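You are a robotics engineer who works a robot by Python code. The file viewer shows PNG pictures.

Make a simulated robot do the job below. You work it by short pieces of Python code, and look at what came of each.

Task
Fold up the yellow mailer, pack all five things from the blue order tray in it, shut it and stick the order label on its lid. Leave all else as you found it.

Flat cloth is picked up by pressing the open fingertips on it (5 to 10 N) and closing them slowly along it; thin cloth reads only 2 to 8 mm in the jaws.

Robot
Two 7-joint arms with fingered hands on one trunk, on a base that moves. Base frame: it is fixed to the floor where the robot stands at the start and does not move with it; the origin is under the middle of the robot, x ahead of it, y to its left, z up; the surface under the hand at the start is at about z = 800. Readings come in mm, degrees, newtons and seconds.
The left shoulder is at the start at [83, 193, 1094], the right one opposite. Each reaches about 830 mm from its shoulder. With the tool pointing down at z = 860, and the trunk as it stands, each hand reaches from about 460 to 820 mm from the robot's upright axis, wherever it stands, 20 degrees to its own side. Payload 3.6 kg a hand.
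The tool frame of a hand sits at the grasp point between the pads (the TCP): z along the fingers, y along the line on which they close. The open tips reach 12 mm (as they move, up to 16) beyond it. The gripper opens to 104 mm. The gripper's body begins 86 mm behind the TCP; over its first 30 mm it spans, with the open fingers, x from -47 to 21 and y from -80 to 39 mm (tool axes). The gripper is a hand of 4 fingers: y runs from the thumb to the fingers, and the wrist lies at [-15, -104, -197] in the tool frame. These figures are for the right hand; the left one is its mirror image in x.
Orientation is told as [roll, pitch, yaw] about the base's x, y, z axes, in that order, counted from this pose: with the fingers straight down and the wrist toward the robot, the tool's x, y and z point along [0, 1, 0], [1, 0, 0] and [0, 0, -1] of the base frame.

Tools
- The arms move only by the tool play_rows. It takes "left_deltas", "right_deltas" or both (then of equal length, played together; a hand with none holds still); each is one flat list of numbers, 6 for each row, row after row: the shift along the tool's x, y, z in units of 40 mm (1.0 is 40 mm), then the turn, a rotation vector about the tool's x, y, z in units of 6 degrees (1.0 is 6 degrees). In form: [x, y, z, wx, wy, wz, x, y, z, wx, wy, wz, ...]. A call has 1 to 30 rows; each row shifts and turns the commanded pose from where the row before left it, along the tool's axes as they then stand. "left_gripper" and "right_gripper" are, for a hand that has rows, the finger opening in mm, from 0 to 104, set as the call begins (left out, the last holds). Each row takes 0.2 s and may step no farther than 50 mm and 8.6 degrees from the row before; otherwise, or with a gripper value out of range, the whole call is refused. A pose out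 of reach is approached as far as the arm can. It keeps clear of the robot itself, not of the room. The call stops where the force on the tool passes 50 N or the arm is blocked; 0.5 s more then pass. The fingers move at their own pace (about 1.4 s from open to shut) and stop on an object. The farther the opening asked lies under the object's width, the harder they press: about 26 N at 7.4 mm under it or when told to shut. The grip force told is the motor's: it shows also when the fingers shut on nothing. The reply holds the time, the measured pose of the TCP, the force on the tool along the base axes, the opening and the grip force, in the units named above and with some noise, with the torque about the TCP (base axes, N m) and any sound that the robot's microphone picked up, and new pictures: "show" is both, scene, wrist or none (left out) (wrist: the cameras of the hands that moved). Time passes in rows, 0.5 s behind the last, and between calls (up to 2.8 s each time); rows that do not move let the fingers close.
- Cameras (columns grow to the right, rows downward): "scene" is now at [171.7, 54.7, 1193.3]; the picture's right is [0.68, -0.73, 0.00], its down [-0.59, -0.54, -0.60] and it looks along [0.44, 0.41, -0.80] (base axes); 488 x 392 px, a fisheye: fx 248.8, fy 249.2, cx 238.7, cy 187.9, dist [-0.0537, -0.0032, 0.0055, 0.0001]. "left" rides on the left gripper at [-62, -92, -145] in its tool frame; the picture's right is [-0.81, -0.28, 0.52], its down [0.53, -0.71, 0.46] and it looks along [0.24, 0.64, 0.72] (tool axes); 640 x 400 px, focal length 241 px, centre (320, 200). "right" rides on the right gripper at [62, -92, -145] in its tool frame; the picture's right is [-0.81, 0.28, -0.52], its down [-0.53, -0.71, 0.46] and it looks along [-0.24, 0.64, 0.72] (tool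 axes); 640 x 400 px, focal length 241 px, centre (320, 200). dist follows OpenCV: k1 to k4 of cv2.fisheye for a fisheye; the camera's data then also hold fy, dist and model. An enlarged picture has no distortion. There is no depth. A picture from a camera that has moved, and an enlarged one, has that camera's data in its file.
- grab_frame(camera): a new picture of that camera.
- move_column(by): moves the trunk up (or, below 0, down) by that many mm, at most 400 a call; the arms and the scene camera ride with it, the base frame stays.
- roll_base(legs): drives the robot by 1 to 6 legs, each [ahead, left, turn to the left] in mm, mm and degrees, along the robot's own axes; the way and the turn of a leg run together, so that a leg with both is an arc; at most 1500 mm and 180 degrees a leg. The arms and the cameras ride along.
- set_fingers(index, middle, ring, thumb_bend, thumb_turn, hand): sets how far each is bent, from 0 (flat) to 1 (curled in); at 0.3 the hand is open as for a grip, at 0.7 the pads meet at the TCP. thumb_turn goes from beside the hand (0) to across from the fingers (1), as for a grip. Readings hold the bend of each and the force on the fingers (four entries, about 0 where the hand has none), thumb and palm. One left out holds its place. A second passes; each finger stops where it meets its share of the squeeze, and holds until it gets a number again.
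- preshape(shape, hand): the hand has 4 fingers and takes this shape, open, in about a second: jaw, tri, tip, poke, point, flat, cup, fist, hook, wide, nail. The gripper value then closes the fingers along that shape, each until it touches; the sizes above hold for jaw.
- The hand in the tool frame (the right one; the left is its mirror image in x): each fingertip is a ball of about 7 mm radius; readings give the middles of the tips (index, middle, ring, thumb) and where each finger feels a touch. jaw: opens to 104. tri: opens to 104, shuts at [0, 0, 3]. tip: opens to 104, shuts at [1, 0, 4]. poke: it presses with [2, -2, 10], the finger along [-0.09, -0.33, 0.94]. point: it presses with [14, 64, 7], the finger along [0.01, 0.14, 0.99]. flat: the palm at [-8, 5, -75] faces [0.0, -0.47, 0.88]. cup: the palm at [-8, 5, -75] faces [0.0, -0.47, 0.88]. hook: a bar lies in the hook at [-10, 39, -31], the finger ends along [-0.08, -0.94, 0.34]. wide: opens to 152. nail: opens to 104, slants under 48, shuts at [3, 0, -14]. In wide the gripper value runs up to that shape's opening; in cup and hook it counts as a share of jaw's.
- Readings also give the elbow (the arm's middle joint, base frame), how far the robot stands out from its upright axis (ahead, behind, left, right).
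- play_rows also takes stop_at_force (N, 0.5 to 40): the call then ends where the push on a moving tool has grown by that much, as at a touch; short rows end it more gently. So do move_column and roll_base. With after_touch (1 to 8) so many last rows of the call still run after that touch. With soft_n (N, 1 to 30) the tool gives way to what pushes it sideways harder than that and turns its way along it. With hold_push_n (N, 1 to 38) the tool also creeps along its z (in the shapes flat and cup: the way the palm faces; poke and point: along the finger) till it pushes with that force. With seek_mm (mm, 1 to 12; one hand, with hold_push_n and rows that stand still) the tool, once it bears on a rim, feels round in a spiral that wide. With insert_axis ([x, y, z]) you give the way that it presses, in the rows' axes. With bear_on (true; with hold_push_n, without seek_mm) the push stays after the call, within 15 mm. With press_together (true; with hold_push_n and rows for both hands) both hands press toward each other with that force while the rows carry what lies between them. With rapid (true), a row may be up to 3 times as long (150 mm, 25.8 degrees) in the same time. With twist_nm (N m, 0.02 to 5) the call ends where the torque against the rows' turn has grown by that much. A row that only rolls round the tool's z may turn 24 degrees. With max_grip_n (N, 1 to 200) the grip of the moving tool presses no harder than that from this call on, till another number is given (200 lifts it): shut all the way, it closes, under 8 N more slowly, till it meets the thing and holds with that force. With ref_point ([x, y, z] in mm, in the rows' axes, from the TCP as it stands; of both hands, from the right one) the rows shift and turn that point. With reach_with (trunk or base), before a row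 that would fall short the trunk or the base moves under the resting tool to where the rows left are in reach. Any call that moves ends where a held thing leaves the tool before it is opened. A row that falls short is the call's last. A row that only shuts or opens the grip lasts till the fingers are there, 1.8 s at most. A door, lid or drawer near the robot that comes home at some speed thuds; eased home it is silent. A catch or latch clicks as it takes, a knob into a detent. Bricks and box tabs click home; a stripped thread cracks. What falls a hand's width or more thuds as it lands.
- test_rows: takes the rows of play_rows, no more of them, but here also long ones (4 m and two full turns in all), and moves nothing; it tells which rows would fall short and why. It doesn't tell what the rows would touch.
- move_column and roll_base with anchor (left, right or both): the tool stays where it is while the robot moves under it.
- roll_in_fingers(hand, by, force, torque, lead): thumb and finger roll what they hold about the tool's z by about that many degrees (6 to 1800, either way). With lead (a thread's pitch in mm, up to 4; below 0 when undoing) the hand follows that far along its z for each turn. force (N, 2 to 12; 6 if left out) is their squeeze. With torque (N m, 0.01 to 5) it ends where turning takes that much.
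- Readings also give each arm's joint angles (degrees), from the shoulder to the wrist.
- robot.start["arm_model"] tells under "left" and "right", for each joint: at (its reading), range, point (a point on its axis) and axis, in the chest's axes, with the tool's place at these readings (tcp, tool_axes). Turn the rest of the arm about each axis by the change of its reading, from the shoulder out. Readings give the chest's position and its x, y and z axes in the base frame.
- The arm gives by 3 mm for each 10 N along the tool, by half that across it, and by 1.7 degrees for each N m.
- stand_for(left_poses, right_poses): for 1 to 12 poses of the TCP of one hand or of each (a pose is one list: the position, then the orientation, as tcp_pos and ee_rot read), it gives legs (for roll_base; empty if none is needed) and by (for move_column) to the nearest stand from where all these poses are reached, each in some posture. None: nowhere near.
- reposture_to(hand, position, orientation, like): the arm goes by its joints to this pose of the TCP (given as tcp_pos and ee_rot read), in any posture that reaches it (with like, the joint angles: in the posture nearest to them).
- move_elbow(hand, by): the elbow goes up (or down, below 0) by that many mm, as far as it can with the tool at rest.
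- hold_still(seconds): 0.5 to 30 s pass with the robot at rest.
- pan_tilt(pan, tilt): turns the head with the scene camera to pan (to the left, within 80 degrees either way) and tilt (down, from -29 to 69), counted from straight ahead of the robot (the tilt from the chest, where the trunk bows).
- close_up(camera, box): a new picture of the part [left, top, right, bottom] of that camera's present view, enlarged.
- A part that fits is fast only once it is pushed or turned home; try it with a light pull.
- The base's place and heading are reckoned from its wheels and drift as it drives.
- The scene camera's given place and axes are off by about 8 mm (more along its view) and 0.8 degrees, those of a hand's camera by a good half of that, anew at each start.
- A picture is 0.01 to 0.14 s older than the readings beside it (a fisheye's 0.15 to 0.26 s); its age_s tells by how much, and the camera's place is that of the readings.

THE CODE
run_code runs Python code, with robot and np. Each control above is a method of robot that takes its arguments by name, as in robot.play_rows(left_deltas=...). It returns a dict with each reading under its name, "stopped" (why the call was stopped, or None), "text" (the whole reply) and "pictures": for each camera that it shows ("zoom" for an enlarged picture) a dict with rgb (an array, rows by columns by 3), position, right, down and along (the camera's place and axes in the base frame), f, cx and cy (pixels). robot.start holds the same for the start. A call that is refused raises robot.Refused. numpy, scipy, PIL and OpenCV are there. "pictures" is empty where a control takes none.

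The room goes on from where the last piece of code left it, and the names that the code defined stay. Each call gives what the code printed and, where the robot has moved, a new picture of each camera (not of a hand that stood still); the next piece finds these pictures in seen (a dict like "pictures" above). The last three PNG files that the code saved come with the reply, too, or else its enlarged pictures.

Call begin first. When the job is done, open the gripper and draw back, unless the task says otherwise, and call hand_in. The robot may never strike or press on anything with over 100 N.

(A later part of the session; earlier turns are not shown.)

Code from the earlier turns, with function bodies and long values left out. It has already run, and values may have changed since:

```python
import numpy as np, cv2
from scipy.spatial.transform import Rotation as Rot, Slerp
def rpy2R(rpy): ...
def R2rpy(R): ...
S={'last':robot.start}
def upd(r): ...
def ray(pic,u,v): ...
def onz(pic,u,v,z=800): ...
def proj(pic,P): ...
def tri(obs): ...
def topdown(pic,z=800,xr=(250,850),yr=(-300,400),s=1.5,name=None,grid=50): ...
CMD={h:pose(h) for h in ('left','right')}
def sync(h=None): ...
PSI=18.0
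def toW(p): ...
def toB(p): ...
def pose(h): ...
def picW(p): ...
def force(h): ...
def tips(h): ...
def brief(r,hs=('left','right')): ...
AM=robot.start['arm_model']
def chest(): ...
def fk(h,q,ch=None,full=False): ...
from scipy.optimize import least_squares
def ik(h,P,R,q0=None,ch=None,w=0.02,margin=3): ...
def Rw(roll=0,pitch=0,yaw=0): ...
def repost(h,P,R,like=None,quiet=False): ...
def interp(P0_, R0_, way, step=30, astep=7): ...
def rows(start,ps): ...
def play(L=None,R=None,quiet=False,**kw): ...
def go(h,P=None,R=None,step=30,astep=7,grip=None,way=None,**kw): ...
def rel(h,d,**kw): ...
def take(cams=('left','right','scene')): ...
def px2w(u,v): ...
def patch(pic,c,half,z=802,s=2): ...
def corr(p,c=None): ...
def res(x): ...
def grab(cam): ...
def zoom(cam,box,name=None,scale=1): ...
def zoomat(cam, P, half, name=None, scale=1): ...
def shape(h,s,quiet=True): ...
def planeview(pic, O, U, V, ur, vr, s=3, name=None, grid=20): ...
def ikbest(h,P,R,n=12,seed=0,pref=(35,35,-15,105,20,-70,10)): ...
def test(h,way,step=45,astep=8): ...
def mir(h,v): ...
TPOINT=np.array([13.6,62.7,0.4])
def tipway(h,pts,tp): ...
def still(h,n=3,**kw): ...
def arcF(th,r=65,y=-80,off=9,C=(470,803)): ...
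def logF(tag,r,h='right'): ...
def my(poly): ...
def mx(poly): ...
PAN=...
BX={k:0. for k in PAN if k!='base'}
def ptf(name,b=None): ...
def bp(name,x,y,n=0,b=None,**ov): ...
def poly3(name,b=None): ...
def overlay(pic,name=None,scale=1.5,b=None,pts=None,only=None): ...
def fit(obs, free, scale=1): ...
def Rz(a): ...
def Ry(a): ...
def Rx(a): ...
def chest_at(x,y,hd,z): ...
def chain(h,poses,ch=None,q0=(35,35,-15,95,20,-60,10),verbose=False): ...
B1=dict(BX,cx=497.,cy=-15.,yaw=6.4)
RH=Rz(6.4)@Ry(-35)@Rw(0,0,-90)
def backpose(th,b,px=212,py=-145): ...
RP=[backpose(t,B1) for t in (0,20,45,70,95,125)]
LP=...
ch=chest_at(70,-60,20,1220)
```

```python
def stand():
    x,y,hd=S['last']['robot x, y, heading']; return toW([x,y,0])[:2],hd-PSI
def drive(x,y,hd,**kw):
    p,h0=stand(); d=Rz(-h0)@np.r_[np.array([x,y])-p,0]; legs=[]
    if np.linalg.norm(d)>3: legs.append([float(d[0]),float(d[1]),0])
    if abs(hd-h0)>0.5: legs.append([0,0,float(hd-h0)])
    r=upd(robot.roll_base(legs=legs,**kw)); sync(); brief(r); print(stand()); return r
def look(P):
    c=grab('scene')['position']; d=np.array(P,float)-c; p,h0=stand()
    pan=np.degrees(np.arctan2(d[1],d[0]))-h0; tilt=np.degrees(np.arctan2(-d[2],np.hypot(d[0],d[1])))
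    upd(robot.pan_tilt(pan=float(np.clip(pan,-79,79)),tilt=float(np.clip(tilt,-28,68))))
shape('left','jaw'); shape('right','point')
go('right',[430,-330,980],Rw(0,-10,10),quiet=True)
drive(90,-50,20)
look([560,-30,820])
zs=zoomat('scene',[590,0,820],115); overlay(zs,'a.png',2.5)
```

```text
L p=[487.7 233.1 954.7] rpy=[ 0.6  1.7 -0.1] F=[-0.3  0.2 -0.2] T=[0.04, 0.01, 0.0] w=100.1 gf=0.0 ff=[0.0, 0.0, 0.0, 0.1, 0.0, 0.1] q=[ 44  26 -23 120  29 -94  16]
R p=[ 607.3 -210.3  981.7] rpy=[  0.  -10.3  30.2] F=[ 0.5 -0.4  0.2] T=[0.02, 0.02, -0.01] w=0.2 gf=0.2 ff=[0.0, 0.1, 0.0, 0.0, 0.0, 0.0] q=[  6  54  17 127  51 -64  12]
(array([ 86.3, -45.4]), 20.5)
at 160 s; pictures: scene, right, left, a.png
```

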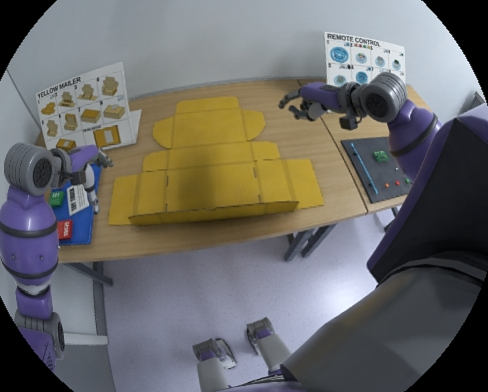

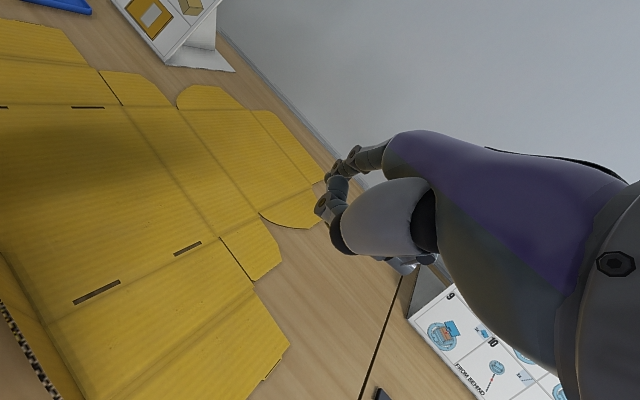

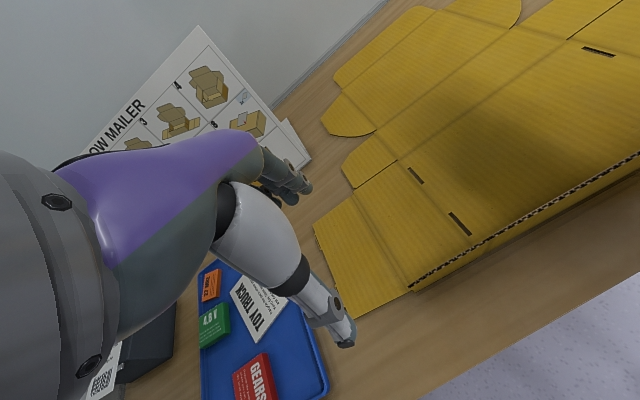

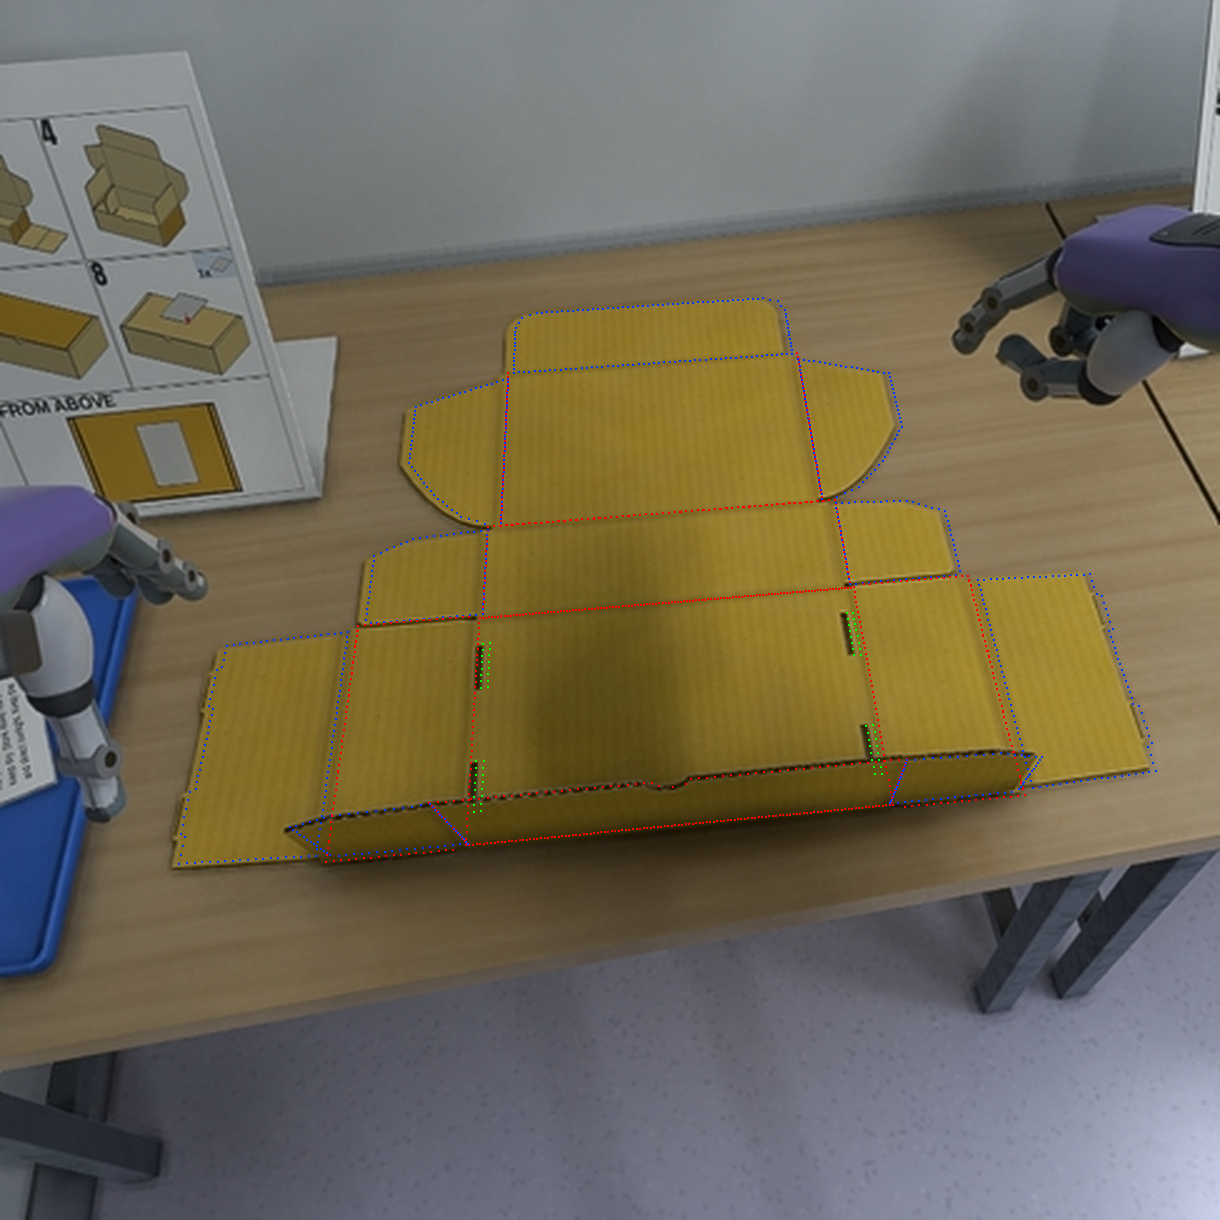

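```python
from scipy.ndimage import map_coordinates
def ymask(pic):
    im=cv2.GaussianBlur(pic['rgb'].astype(np.float32),(0,0),0.7); r=(im[...,2]+2)/(im[...,1]+2)
    return np.clip((0.48-r)/0.2+0.5,0,1)*(im[...,0]>im[...,1]*0.95)
def autofit(pics,free,rng=(14,8,4),only=None,quiet=False):
    for Rmm in rng:
        obs=[]
        for pic in pics:
            Y=ymask(pic); H,W=Y.shape; M=np.zeros((H,W),np.uint8); PP={}
            for k in PAN:
                P=poly3(k)
                if (((P-pic['position'])@pic['along'])<30).any(): continue
                PP[k]=proj(pic,P); cv2.fillPoly(M,[np.round(PP[k]*4).astype(np.int32)],1,shift=2)
            for k in PP:
                if only and k not in only: continue
                fl=np.array(PAN[k][3],float); uv=PP[k]; area=np.sum(uv[:,0]*np.roll(uv[:,1],-1)-uv[:,1]*np.roll(uv[:,0],-1))
                R,t=ptf(k)
                for i in range(len(fl)):
                    a,b=fl[i],fl[(i+1)%len(fl)]; L=np.linalg.norm(b-a); e=uv[(i+1)%len(fl)]-uv[i]
                    if L<12 or np.linalg.norm(e)<4: continue
                    n=np.array([e[1],-e[0]])/np.linalg.norm(e)*np.sign(area); m=int(L/10)+1
                    for s_ in (np.arange(m)+.5)/m:
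                        f=a+(b-a)*s_; P=t+R@np.r_[f,0]; u=proj(pic,P)[0]; k_=pic['f']/np.linalg.norm(P-pic['position']); rp=max(4,Rmm*k_)
                        if not(rp+4<u[0]<W-rp-4 and rp+4<u[1]<H-rp-4): continue
                        o=u+n*3
                        if M[int(round(o[1])),int(round(o[0]))]: continue
                        ts=np.arange(-rp,rp,0.5); pr=map_coordinates(Y,[u[1]+ts*n[1],u[0]+ts*n[0]],order=1)
                        c=np.where((pr[:-1]>.5)&(pr[1:]<=.5))[0]
                        if len(c)!=1 or pr[0]<.5 or pr[-1]>.5: continue
                        j=c[0]; obs.append((pic,k,f,u+n*(ts[j]+.5*(pr[j]-.5)/(pr[j]-pr[j+1])),n,k_))
        x0=np.array([BX[k] for k in free],float)
        def fn(x):
            b=dict(BX); b.update(zip(free,x)); T={k:ptf(k,b) for k in set(o[1] for o in obs)}
            return np.r_[[(proj(p,T[k][1]+T[k][0]@np.r_[f,0])[0]-u)@n/k_+0.5 for p,k,f,u,n,k_ in obs],(x-x0)*0.02]
        s=least_squares(fn,x0,loss='cauchy',f_scale=max(1,Rmm/4),max_nfev=15); BX.update(zip(free,[float(a) for a in s.x]))
    if not quiet: print({k:round(BX[k],1) for k in free},'n',len(obs),'med',round(float(np.median(np.abs(s.fun[:len(obs)]))),2))
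autofit([zs,grab('left'),grab('right')],['cx','cy','yaw','F'])
Rp=Rz(BX['yaw'])@Rw(0,-18,0); Pp=bp('F',-138,25)
print(Pp)
go('left',way=[(Pp+[-10,60,100],Rp),(Pp+[-8,0,55],Rp)],grip=45,max_grip_n=10)
zl=zoomat('left',Pp,100); overlay(zl,'a.png',1.5,pts=tips('left'))
```

```text
{'cx': 553.9, 'cy': 6.3, 'yaw': 2.8, 'F': 607.6} n 538 med 1.11
[492.8  28.3 750.1]
L p=[484.9  29.7 818.6] rpy=[  0.6 -17.8   2.7] F=[-6.3  6.2 25.3] T=[0.35, 0.72, -0.09] w=42.9 gf=0.0 ff=[0.0, 0.1, 0.0, 0.1, 26.2, 0.1] q=[ 19   8 -48 109 -27 -57  38]
  >> left_touch: [-, -, -, [7.9, -25.8, 10.1]]
  >> left joints allow a turn about the tool's z of: [280.0, -10.0]
at 162 s; pictures: scene, left, a.png
```

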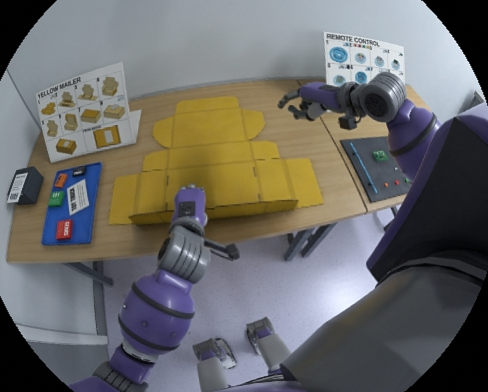

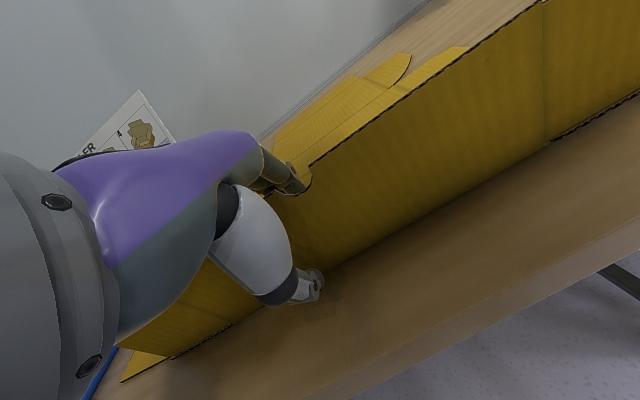

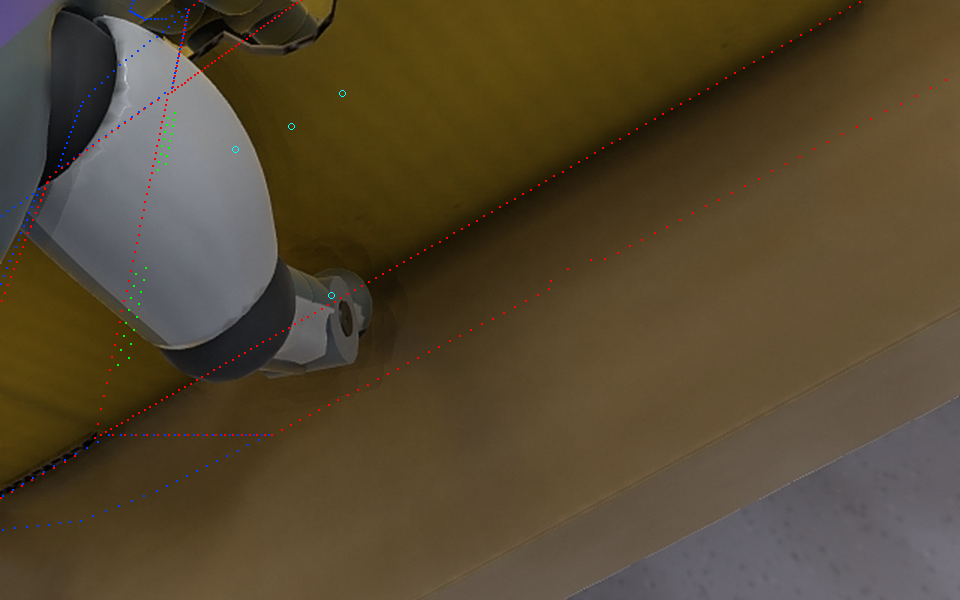

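```python
BX['F']=82.
sync('left'); go('left',CMD['left'][0]+[-8,0,75],step=15)
import inspect
_auto=autofit
def autofit(pics,free,**kw):
    old=dict(BX); _auto(pics,free,**kw)
    for k in free:
        if abs(BX[k]-old[k])>(25 if k in('cx','cy') else 10 if k=='yaw' else 30):
            BX.update(old); raise RuntimeError('fit ran away: '+k)
_play=play
ZMIN={'z':806}
def play(L=None,R=None,low=False,**kw):
    if not low:
        for h,sq in (('left',L),('right',R)):
            if sq is None: continue
            T=np.array(S['last'][h+'_fingertips'])
            for P,Rn in sq:
                W=P+T@Rn.T; over=W[:,0]>391+(165-W[:,1])*0.112-10
                if (over&(W[:,2]<ZMIN['z'])).any(): raise RuntimeError('fingertip too low %s %s'%(h,W))
    return _play(L,R,**kw)
zs=zoomat('scene',[590,0,820],115); autofit([zs],['cx','cy','yaw'],only=['iL','iR','dL','dR','T','eBL','eBR']); overlay(zs,'a.png',2.5,pts=tips('left'))
print(tips('left'))
```

```text
L p=[477.4  30.2 880.6] rpy=[  0.2 -18.    2.8] F=[ 0.3 -1.3 -0.2] T=[-0.01, 0.01, 0.0] w=45.3 gf=0.1 ff=[0.0, 0.1, 0.0, 0.0, 0.1, 0.0] q=[ 23   9 -51 121 -23 -70  36]
  >> left joints allow a turn about the tool's z of: [290.0, -20.0]
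{'cx': 553.2, 'cy': 4.0, 'yaw': 2.8} n 176 med 0.88
[[507.7  24.9 886.1]
 [507.1  42.7 886.1]
 [504.3  58.6 890.9]
 [448.7  29.1 867.9]]
at 164 s; pictures: scene, left, a.png
```

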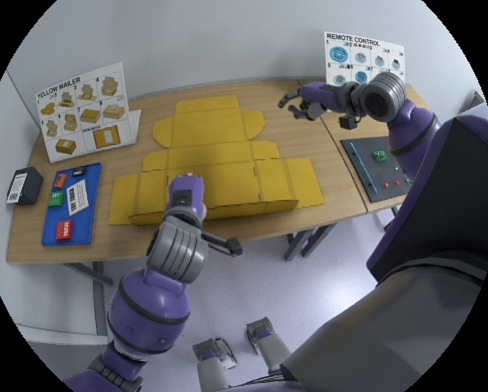

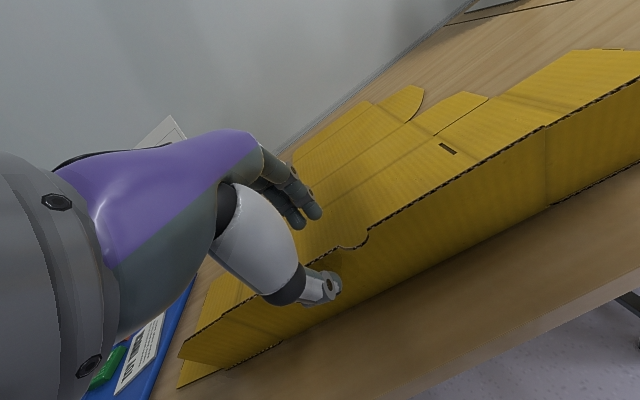

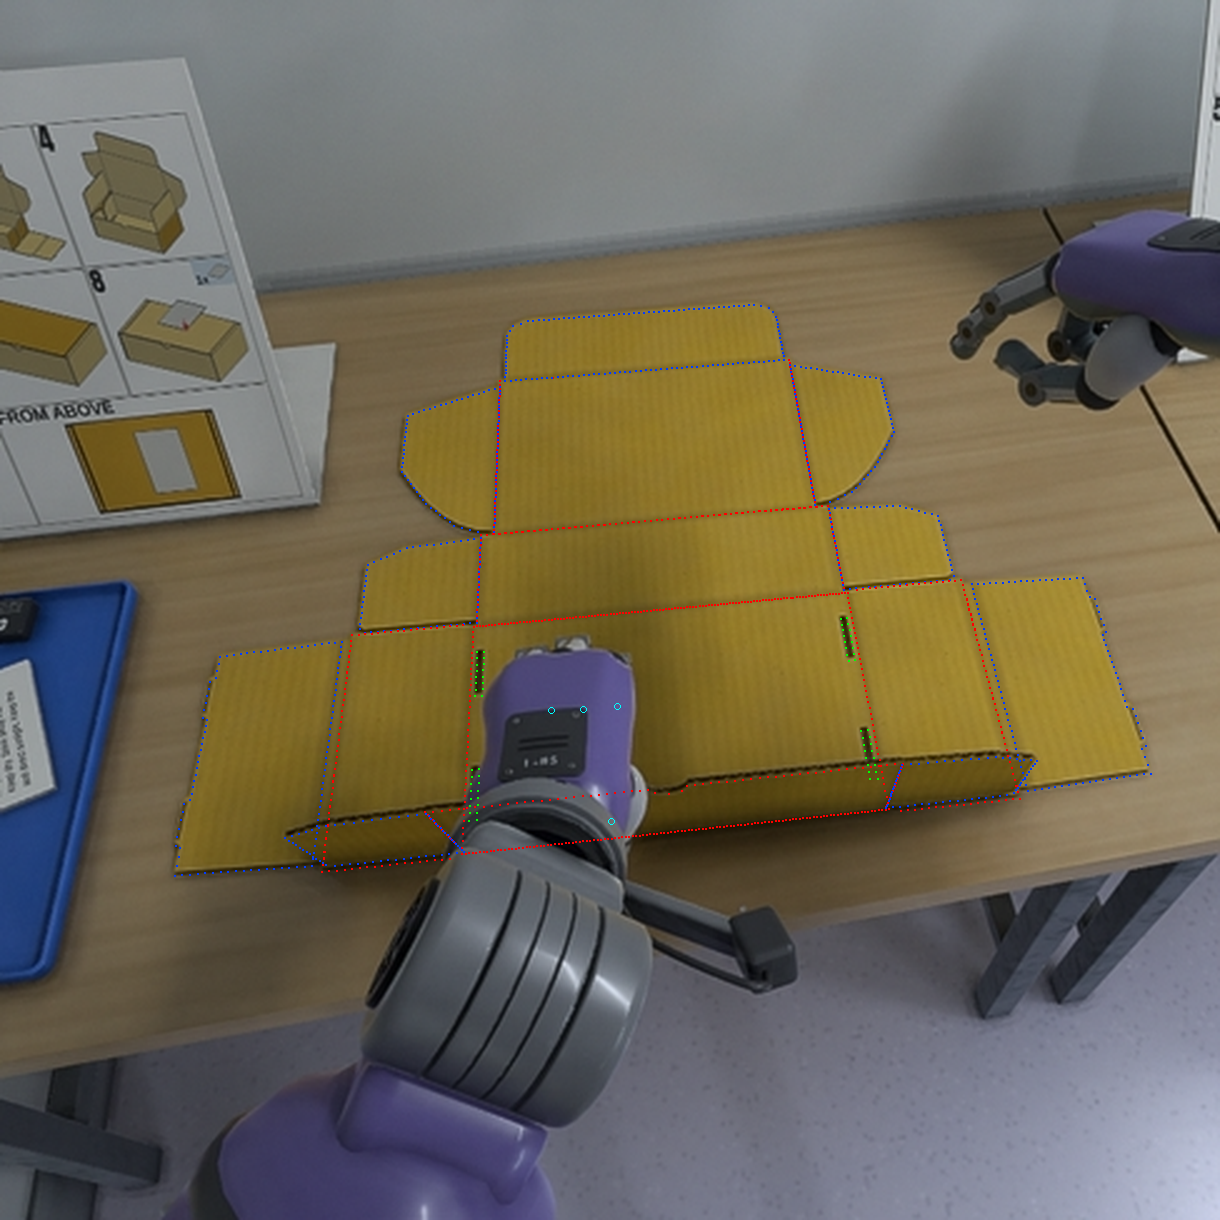

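```python
Rp=Rz(BX['yaw'])@Rw(0,-18,0); Pp=bp('F',-134,-2)-Rp@[0,0,3]; print(Pp)
go('left',way=[(Pp+[0,0,22],Rp),(Pp,Rp)],step=12)
r=still('left',8,grip=0,max_grip_n=10); print(r['left_fingertips'],r['left_bend'])
```

```text
[463.7  -2.4 857.1]
L p=[464.1  -3.  843.3] rpy=[ -0.5 -18.    3. ] F=[0.8 0.2 0.6] T=[0.02, 0.02, 0.0] w=45.3 gf=0.2 ff=[0.1, 0.0, 0.0, 0.0, 0.1, 0.1] q=[ 19   8 -55 115 -30 -65  42]
  >> left joints allow a turn about the tool's z of: [290.0, -10.0]
L p=[463.8  -3.2 843.7] rpy=[ -0.5 -18.    2.8] F=[ 0.6  0.5 -0.1] T=[0.01, 0.01, -0.06] w=0.0 gf=10.2 ff=[2.3, 5.2, 2.1, 0.0, 9.0, 0.0] q=[ 19   8 -55 115 -30 -65  41]
  >> left_mean force: [0.27, -0.09, 0.26]
  >> left_touch: [[-6.1, -0.8, 2.2], [10.8, -0.4, 3.8], [28.0, -1.6, 0.5], [-0.3, -4.2, 2.4]]
  >> right_mean force: [-0.1, 0.1, 0.0]
  >> left joints allow a turn about the tool's z of: [290.0, -10.0]
[[-6.3, 4.5, 3.3], [11.5, 3.8, 4.3], [27.4, 3.8, 0.7], [-0.2, -9.0, 2.8]] [0.71, 0.71, 0.71, 0.69, 1.0]
at 169 s; pictures: scene, left
```

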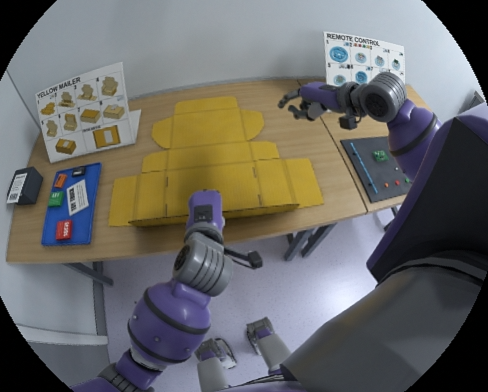

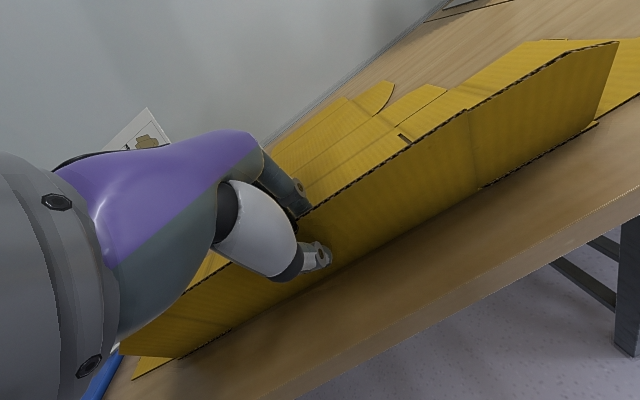

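```python
_play2=play
def play(L=None,R=None,**kw):
    r=_play2(L,R,**kw)
    for h,sq in (('left',L),('right',R)):
        if sq is None: continue
        p,Rm=pose(h); d=np.linalg.norm(p-CMD[h][0]); a=np.degrees(Rot.from_matrix(Rm.T@CMD[h][1]).magnitude())
        if np.linalg.norm(force(h))<2.0 and max(r[h+'_finger forces'])<1.0 and (d>2.5 or a>1.2):
            print('  (resync %s by %.1f mm %.1f deg)'%(h,d,a)); sync(h)
    return r
sync('left')
def carry(h,b0,b1):
    R0_,t0=ptf('base',b0); R1,t1=ptf('base',b1); p,R=CMD[h]; M=R1@R0_.T
    return t1+M@(p-t0),M@R
B1=dict(BX,cx=499.,cy=-15.,yaw=6.4)
P1,R1=carry('left',BX,B1)
go('left',way=[(P1+[0,0,2],R1)],step=6,astep=1)
BX.update(B1); zs=zoomat('scene',[540,-15,820],125); autofit([zs],['cx','cy','yaw'],only=['iL','iR','dL','dR','T','eBL','eBR']); overlay(zs,'a.png',2.5)
LDOWN=CMD['left']
go('left',CMD['left'][0]+[4,0,60],step=8)
zs=zoomat('scene',[540,-15,820],125); overlay(zs,'b.png',2.5)
```

```text
L p=[410.5 -26.8 846.3] rpy=[ -0.4 -18.    6.1] F=[-0.4  0.6 -0.5] T=[0.02, 0.02, -0.07] w=0.0 gf=10.1 ff=[3.0, 5.1, 0.8, 0.0, 8.9, 0.0] q=[ 14   8 -62 119 -42 -70  49]
  >> left_touch: [[-6.0, 0.1, 2.8], [10.1, -2.5, 3.9], [27.9, -3.4, 0.6], [-0.4, -3.9, 3.4]]
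  >> left joints allow a turn about the tool's z of: [300.0, 0.0]
{'cx': 496.7, 'cy': -5.4, 'yaw': 11.9} n 169 med 0.95
L p=[414.6 -26.9 907.5] rpy=[ -0.3 -17.9   6.3] F=[ 0.2 -1.2 -0.9] T=[-0.03, -0.0, -0.06] w=0.0 gf=10.1 ff=[3.8, 5.3, 0.8, 0.0, 9.7, 0.1] q=[ 16   4 -63 128 -40 -80  40]
  >> left_touch: [[-5.6, 0.2, 3.3], [10.5, -1.9, 3.1], [26.7, -2.7, -0.7], [1.2, -4.5, 4.6]]
  >> left joints allow a turn about the tool's z of: [300.0, 0.0]
at 174 s; pictures: scene, left, a.png, b.png
```

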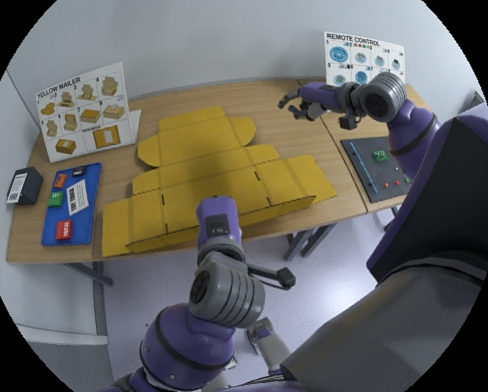

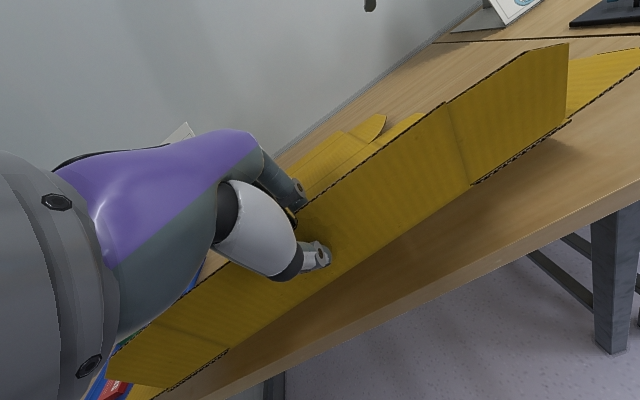

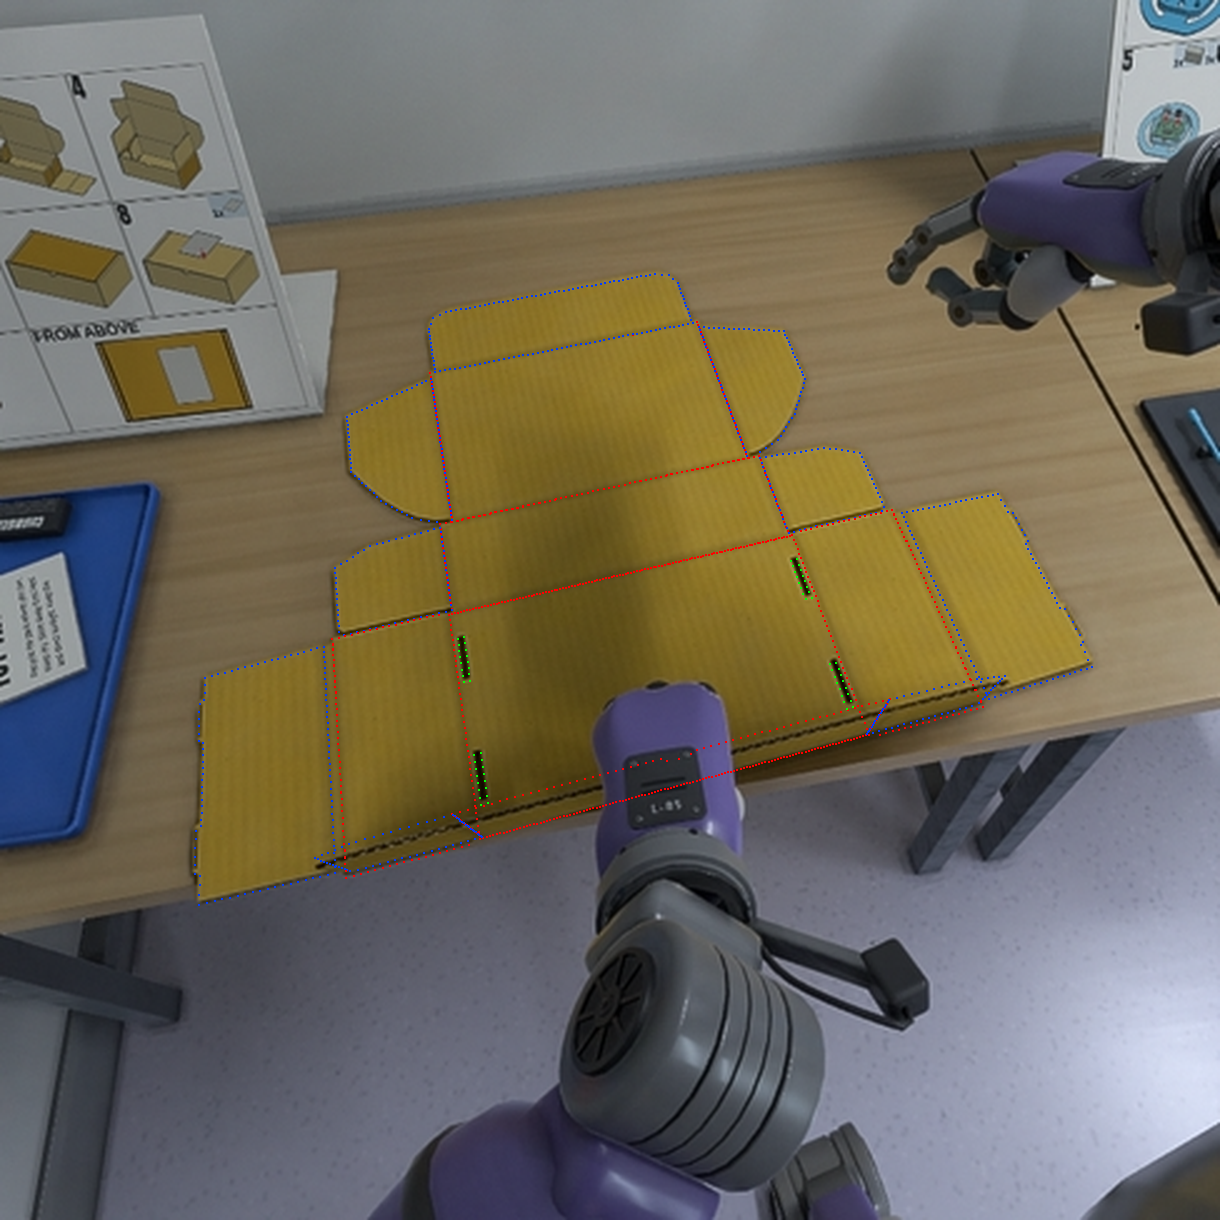

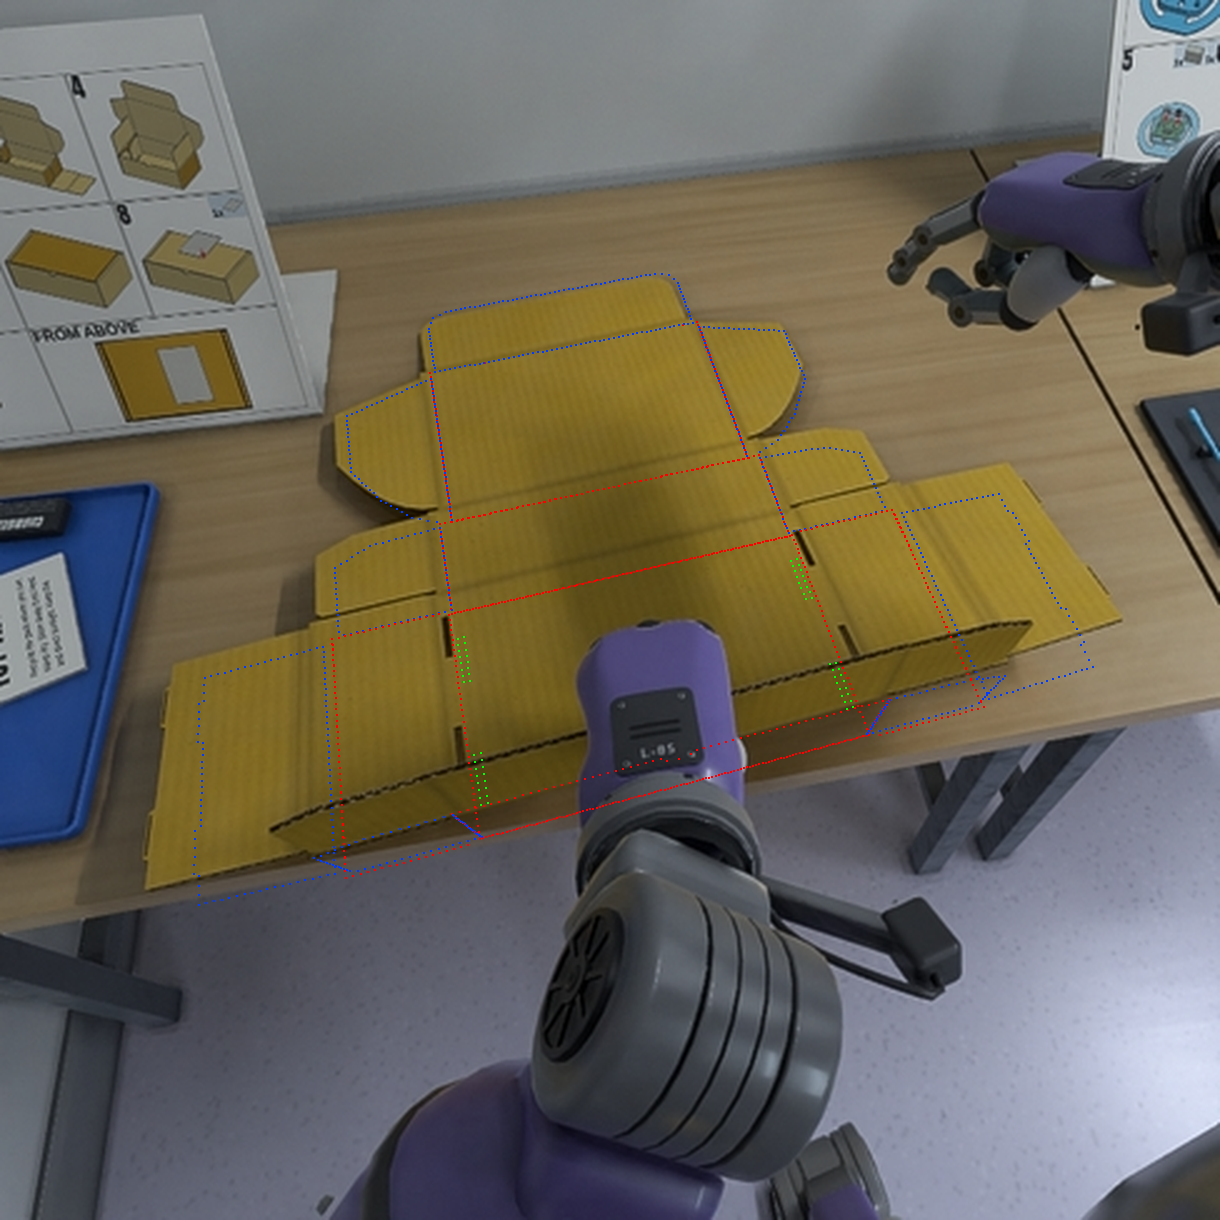

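```python
BFLAT=dict(BX)
go('left',CMD['left'][0]+[3,0,20],step=8)
BX.update(z=802.3+66,pitch=9.8,cx=BX['cx']+2)
pr=grab('right'); zs=zoomat('scene',[540,-15,820],125); autofit([zs,pr],['cx','cy','yaw','z','pitch','roll'],only=['iL','iR','dL','dR','T','eBL','eBR'])
print('dust flap edge',bp('dR',212,-174),bp('dR',229,-183),'ear corner',bp('eBR',142.5,-199.5),'side corner',bp('iR',76,-287))
def backtip(th,b,px=215,py=-148): return bp('dR',px,py,-9,b,B=th)
def backR(th,b):
    pit=np.interp(th,[0,10,30,60,125],[-18,-25,-38,-45,-42]); psi=np.interp(th,[0,45,90,125],[60,64,76,73]); return Rz(b['yaw'])@Rw(0,pit,psi)
tipin=backtip(0,BFLAT); tipin[2]=812; Rr=backR(0,BFLAT); fdir=Rz(BFLAT['yaw']+60)@[1,0,0]
print(tipin)
way=tipway('right',[(tipin-fdir*70+[0,0,90],Rr),(tipin-fdir*65+[0,0,20],Rr),(tipin-fdir*55,Rr),(tipin,Rr)]+[(backtip(t,BFLAT),backR(t,BFLAT)) for t in (20,45,70,95,125)],TPOINT)
test('right',way)
chain('right',way,q0=S['last']['right_joint angles'],verbose=True)
```

```text
L p=[416.9 -27.5 927.7] rpy=[ -0.3 -17.9   6.3] F=[ 0.2  1.  -0.6] T=[-0.03, 0.01, -0.01] w=0.0 gf=10.2 ff=[3.9, 5.2, 0.7, 0.0, 9.9, 0.0] q=[ 20   4 -64 130 -38 -86  40]
  >> left_touch: [[-6.0, 1.6, 1.4], [11.4, -2.3, 1.8], [26.5, -3.2, -1.2], [1.7, -3.9, 3.9]]
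  >> left joints allow a turn about the tool's z of: [300.0, 0.0]
{'cx': 494.9, 'cy': -4.5, 'yaw': 13.3, 'z': 861.9, 'pitch': 9.0, 'roll': -0.1} n 290 med 0.94
dust flap edge [ 738.7 -125.7  829.1] [ 757.1 -130.6  826.4] ear corner [ 677.8 -166.3  840. ] side corner [ 634.  -266.6  850.7]
[ 737.5 -106.   812. ]
right hand would fall short: row 5 (row 5: the arm is stretched; short by 3.0 mm and 3.0 degrees; another posture of the arm reaches the last pose; with reach_with the robot looks for a place from which the rows are in reach)
right fingertips at the last pose, as now bent (base frame): [[538.0, -29.0, 917.0], [582.0, -113.0, 912.0], [597.0, -114.0, 915.0], [544.0, -71.0, 915.0]]
   [ 710. -234.  883.] [ 45.  37.  11.  60.  81. -83. -78.] 0.1 0.0 elbow [ 388. -349. 1038.] wrist [ 674. -391. 1038.]
   [ 712. -229.  813.] [ 49.  34.   9.  44.  80. -78. -92.] 0.0 0.0 elbow [ 401. -327. 1037.] wrist [ 676. -386.  968.]
   [ 715. -219.  793.] [ 52.  32.   8.  36.  79. -76. -97.] 0.0 0.0 elbow [ 412. -315. 1041.] wrist [ 679. -376.  948.]
   [ 732. -167.  793.] [ 56.  28.   5.  34.  76. -72. -95.] 0.0 0.0 elbow [ 426. -286. 1043.] wrist [ 696. -324.  948.]
   [ 731. -162.  807.] [  65.   29.   12.   12.   83.  -78. -115.] 1.3 0.6 elbow [ 453. -284. 1078.] wrist [ 688. -350.  922.]
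   [ 707. -162.  849.] [  66.   31.   16.    8.   88.  -89. -119.] 4.5 2.0 elbow [ 454. -295. 1085.] wrist [ 680. -372.  921.]
   [ 667. -169.  881.] [  66.   32.   15.    8.   88. -101. -118.] 12.1 5.2 elbow [ 454. -304. 1090.] wrist [ 681. -389.  930.]
   [ 616. -180.  893.] [  65.   36.  -18.    8.  119. -109. -120.] 25.2 10.3 elbow [ 451. -308. 1086.] wrist [ 673. -404.  927.]
   [ 549. -196.  875.] [ 11.  39.  14.  81. 120. -80. -95.] 0.0 0.0 elbow [ 261. -404. 1007.] wrist [ 545. -406.  952.]
at 175 s; pictures: scene, left, 197_zoom.png
```

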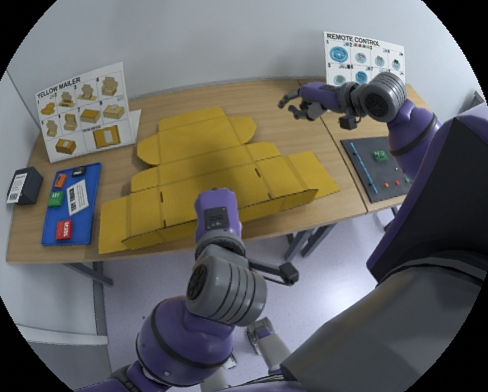

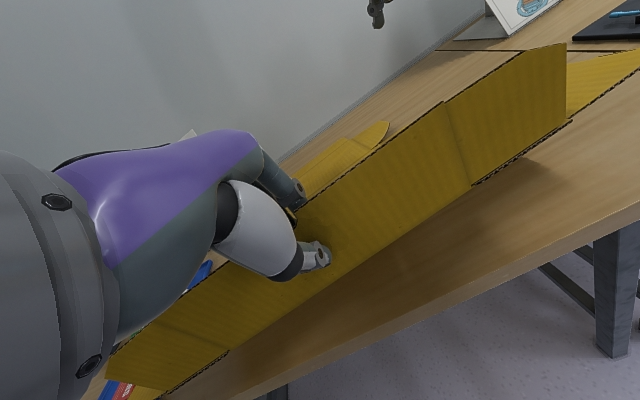

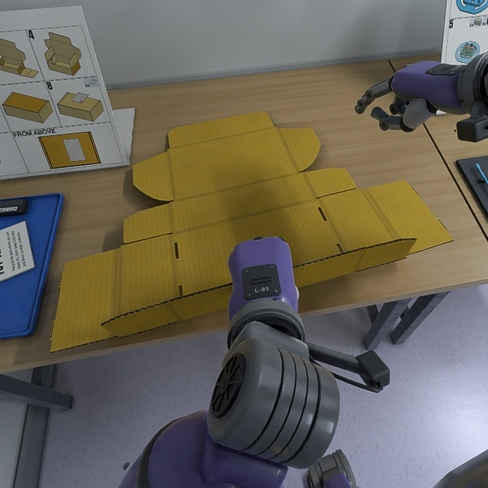

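```python
Rr=Rz(BX['yaw'])@Rw(0,-18,58); fdir=Rz(BX['yaw']+58)@[1,0,0]
E=bp('dR',212,-173); E[2]=812.5
go('right',way=tipway('right',[(E-fdir*45+[0,0,100],Rr),(E-fdir*35+[0,0,20],Rr)],TPOINT))
go('right',way=tipway('right',[(E-fdir*25,Rr)],TPOINT),step=6,stop_at_force=4); print(tips('right'))
r=go('right',way=tipway('right',[(E+fdir*9,Rr)],TPOINT),step=5); print(tips('right'))
zs=zoomat('scene',E,45,'a.png',2); zr=zoomat('right',E,60,'b.png',1.5)
```

```text
R p=[ 721.4 -219.9  813.7] rpy=[  0.1 -18.1  71.3] F=[-0.4  0.1  0.5] T=[-0.0, -0.01, 0.03] w=0.2 gf=0.1 ff=[0.0, 0.0, 0.0, 0.1, 0.0, 0.1] q=[ 52  39  -9  40  96 -71 -93]
  >> left_touch: [[-6.6, 0.8, 2.4], [10.6, -2.1, 3.2], [26.9, -2.5, -0.9], [0.6, -3.6, 4.3]]
  >> right joints allow a turn about the tool's z of: [200.0, -10.0]
R p=[ 724.7 -209.   793.1] rpy=[  0.1 -18.1  71.3] F=[-0.1  0.   0.9] T=[-0.03, -0.01, 0.02] w=0.2 gf=0.0 ff=[0.0, 0.0, 0.0, 0.1, 0.0, 0.0] q=[ 56  36 -10  31  95 -70 -98]
  >> left_touch: [[-7.3, 0.6, 2.0], [11.2, -2.4, 3.3], [27.2, -2.8, -0.9], [0.8, -3.4, 4.1]]
  >> right joints allow a turn about the tool's z of: [190.0, 0.0]
[[ 731.  -147.5  812.3]
 [ 726.  -236.5  845.9]
 [ 739.  -243.8  849.7]
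 [ 714.5 -183.2  828.6]]
R p=[ 736.2 -178.5  792.4] rpy=[  0.1 -18.1  71.3] F=[-0.2  0.8  0.1] T=[-0.02, -0.02, -0.01] w=96.0 gf=0.1 ff=[0.1, 0.1, 0.0, 0.0, 0.0, 0.0] q=[ 59  32 -11  29  93 -68 -97]
  >> left_touch: [[-6.9, 1.3, 1.5], [10.8, -2.0, 2.3], [26.2, -4.2, -1.7], [1.3, -4.2, 4.5]]
  >> right joints allow a turn about the tool's z of: [40.0, 0.0]
[[ 742.  -118.8  811.5]
 [ 737.5 -206.1  845.2]
 [ 750.5 -213.3  849. ]
 [ 725.9 -152.8  827.9]]
at 181 s; pictures: scene, right, a.png, b.png
```

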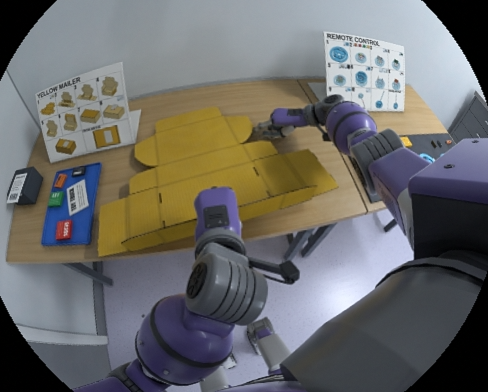

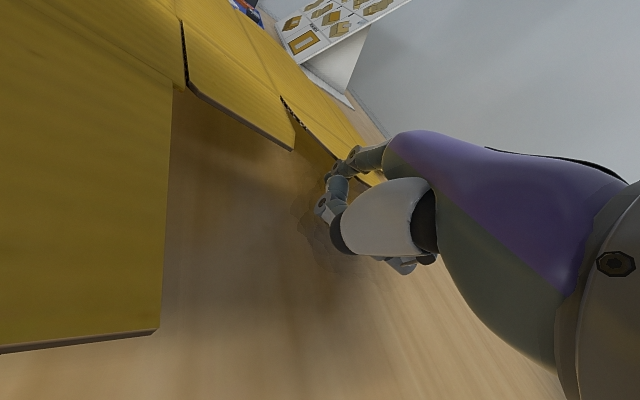

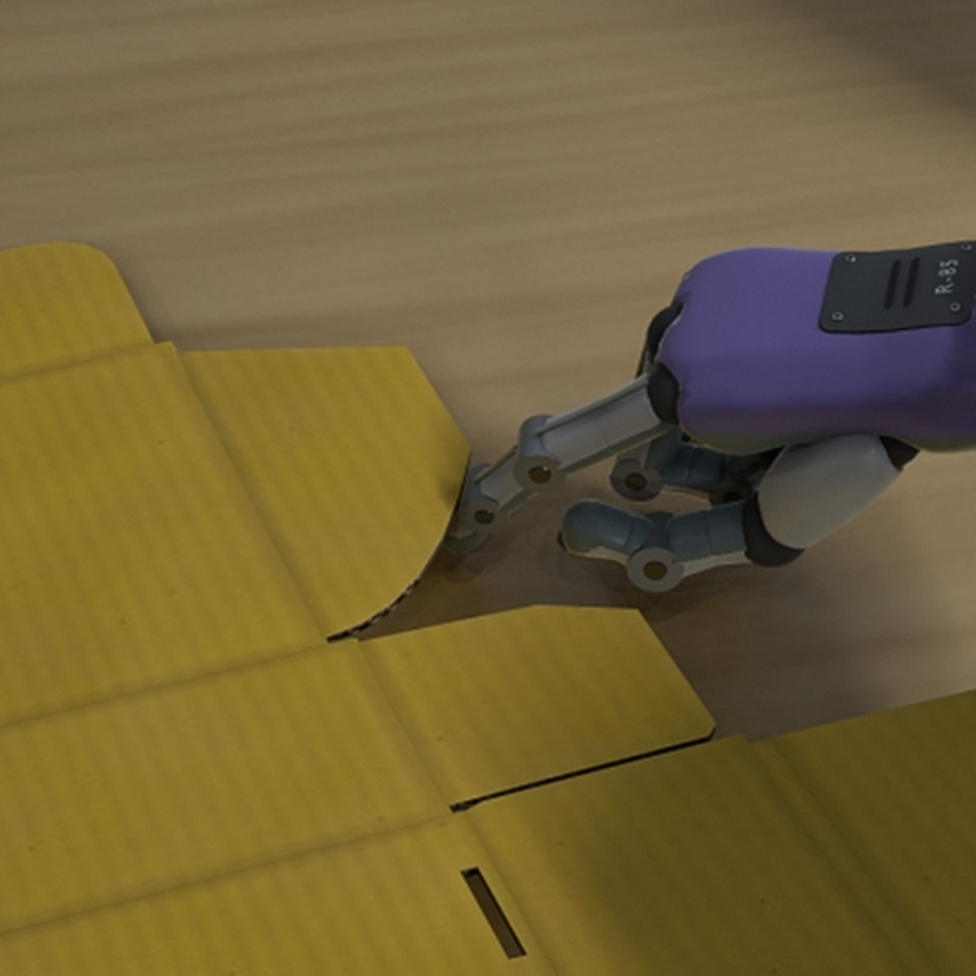

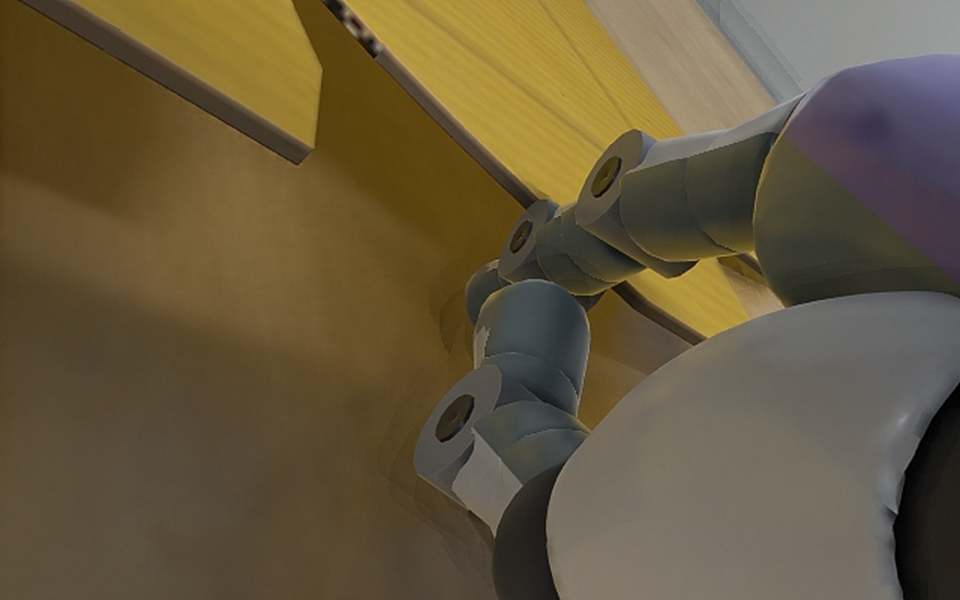

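```python
r=upd(robot.move_column(by=-45,anchor='both')); brief(r); print(tips('right')); sync()
t0=tips('right')[0]
way=tipway('right',[(t0+fdir*3+[0,0,10],Rz(BX['yaw'])@Rw(0,-28,58)),(t0+fdir*10+[0,0,22],Rz(BX['yaw'])@Rw(0,-38,58))],TPOINT)
r=go('right',way=way,step=5,astep=3); print(tips('right'))
zs=zoomat('scene',E,60,'a.png',2); zr=zoomat('right',E,80,'b.png',1.5)
```

```text
L p=[416.4 -27.5 927.9] rpy=[ -0.6 -18.2   6.7] F=[ 0.3  0.4 -1.6] T=[-0.03, 0.06, -0.02] w=0.0 gf=9.8 ff=[3.8, 4.6, 0.9, 0.0, 9.5, 0.0] q=[ 24  -2 -66 136 -42 -94  32]
R p=[ 736.1 -178.3  792.8] rpy=[  0.1 -18.1  71.3] F=[ 0.8 -0.9  0.9] T=[0.01, 0.01, 0.03] w=96.0 gf=0.1 ff=[0.0, 0.1, 0.1, 0.1, 0.0, 0.1] q=[ 54  40 -11  55  95 -67 -81]
  >> left_touch: [[-7.1, 0.6, 1.8], [11.1, -1.6, 3.5], [25.9, -4.1, -0.7], [1.4, -4.4, 4.9]]
[[ 742.  -118.6  811.9]
 [ 737.5 -205.9  845.6]
 [ 750.4 -213.1  849.4]
 [ 725.9 -152.5  828.3]]
R p=[ 742.  -159.8  795.5] rpy=[ -0.3 -38.   71.5] F=[-0.3 -0.4 -0.2] T=[0.0, -0.03, 0.01] w=0.0 gf=0.1 ff=[0.3, 0.0, 0.1, 0.0, 0.0, 0.0] q=[  56   33   -1   36  108  -75 -103]
  >> left_touch: [[-7.4, 1.0, 1.8], [10.3, -2.4, 3.5], [25.7, -4.0, -1.5], [1.1, -3.6, 4.9]]
  >> right joints allow a turn about the tool's z of: [50.0, -10.0]
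[[ 743.8 -108.2  834.6]
 [ 737.8 -202.9  836.5]
 [ 750.4 -211.2  839.2]
 [ 727.3 -146.6  835.9]]
at 184 s; pictures: scene, right, a.png, b.png
```

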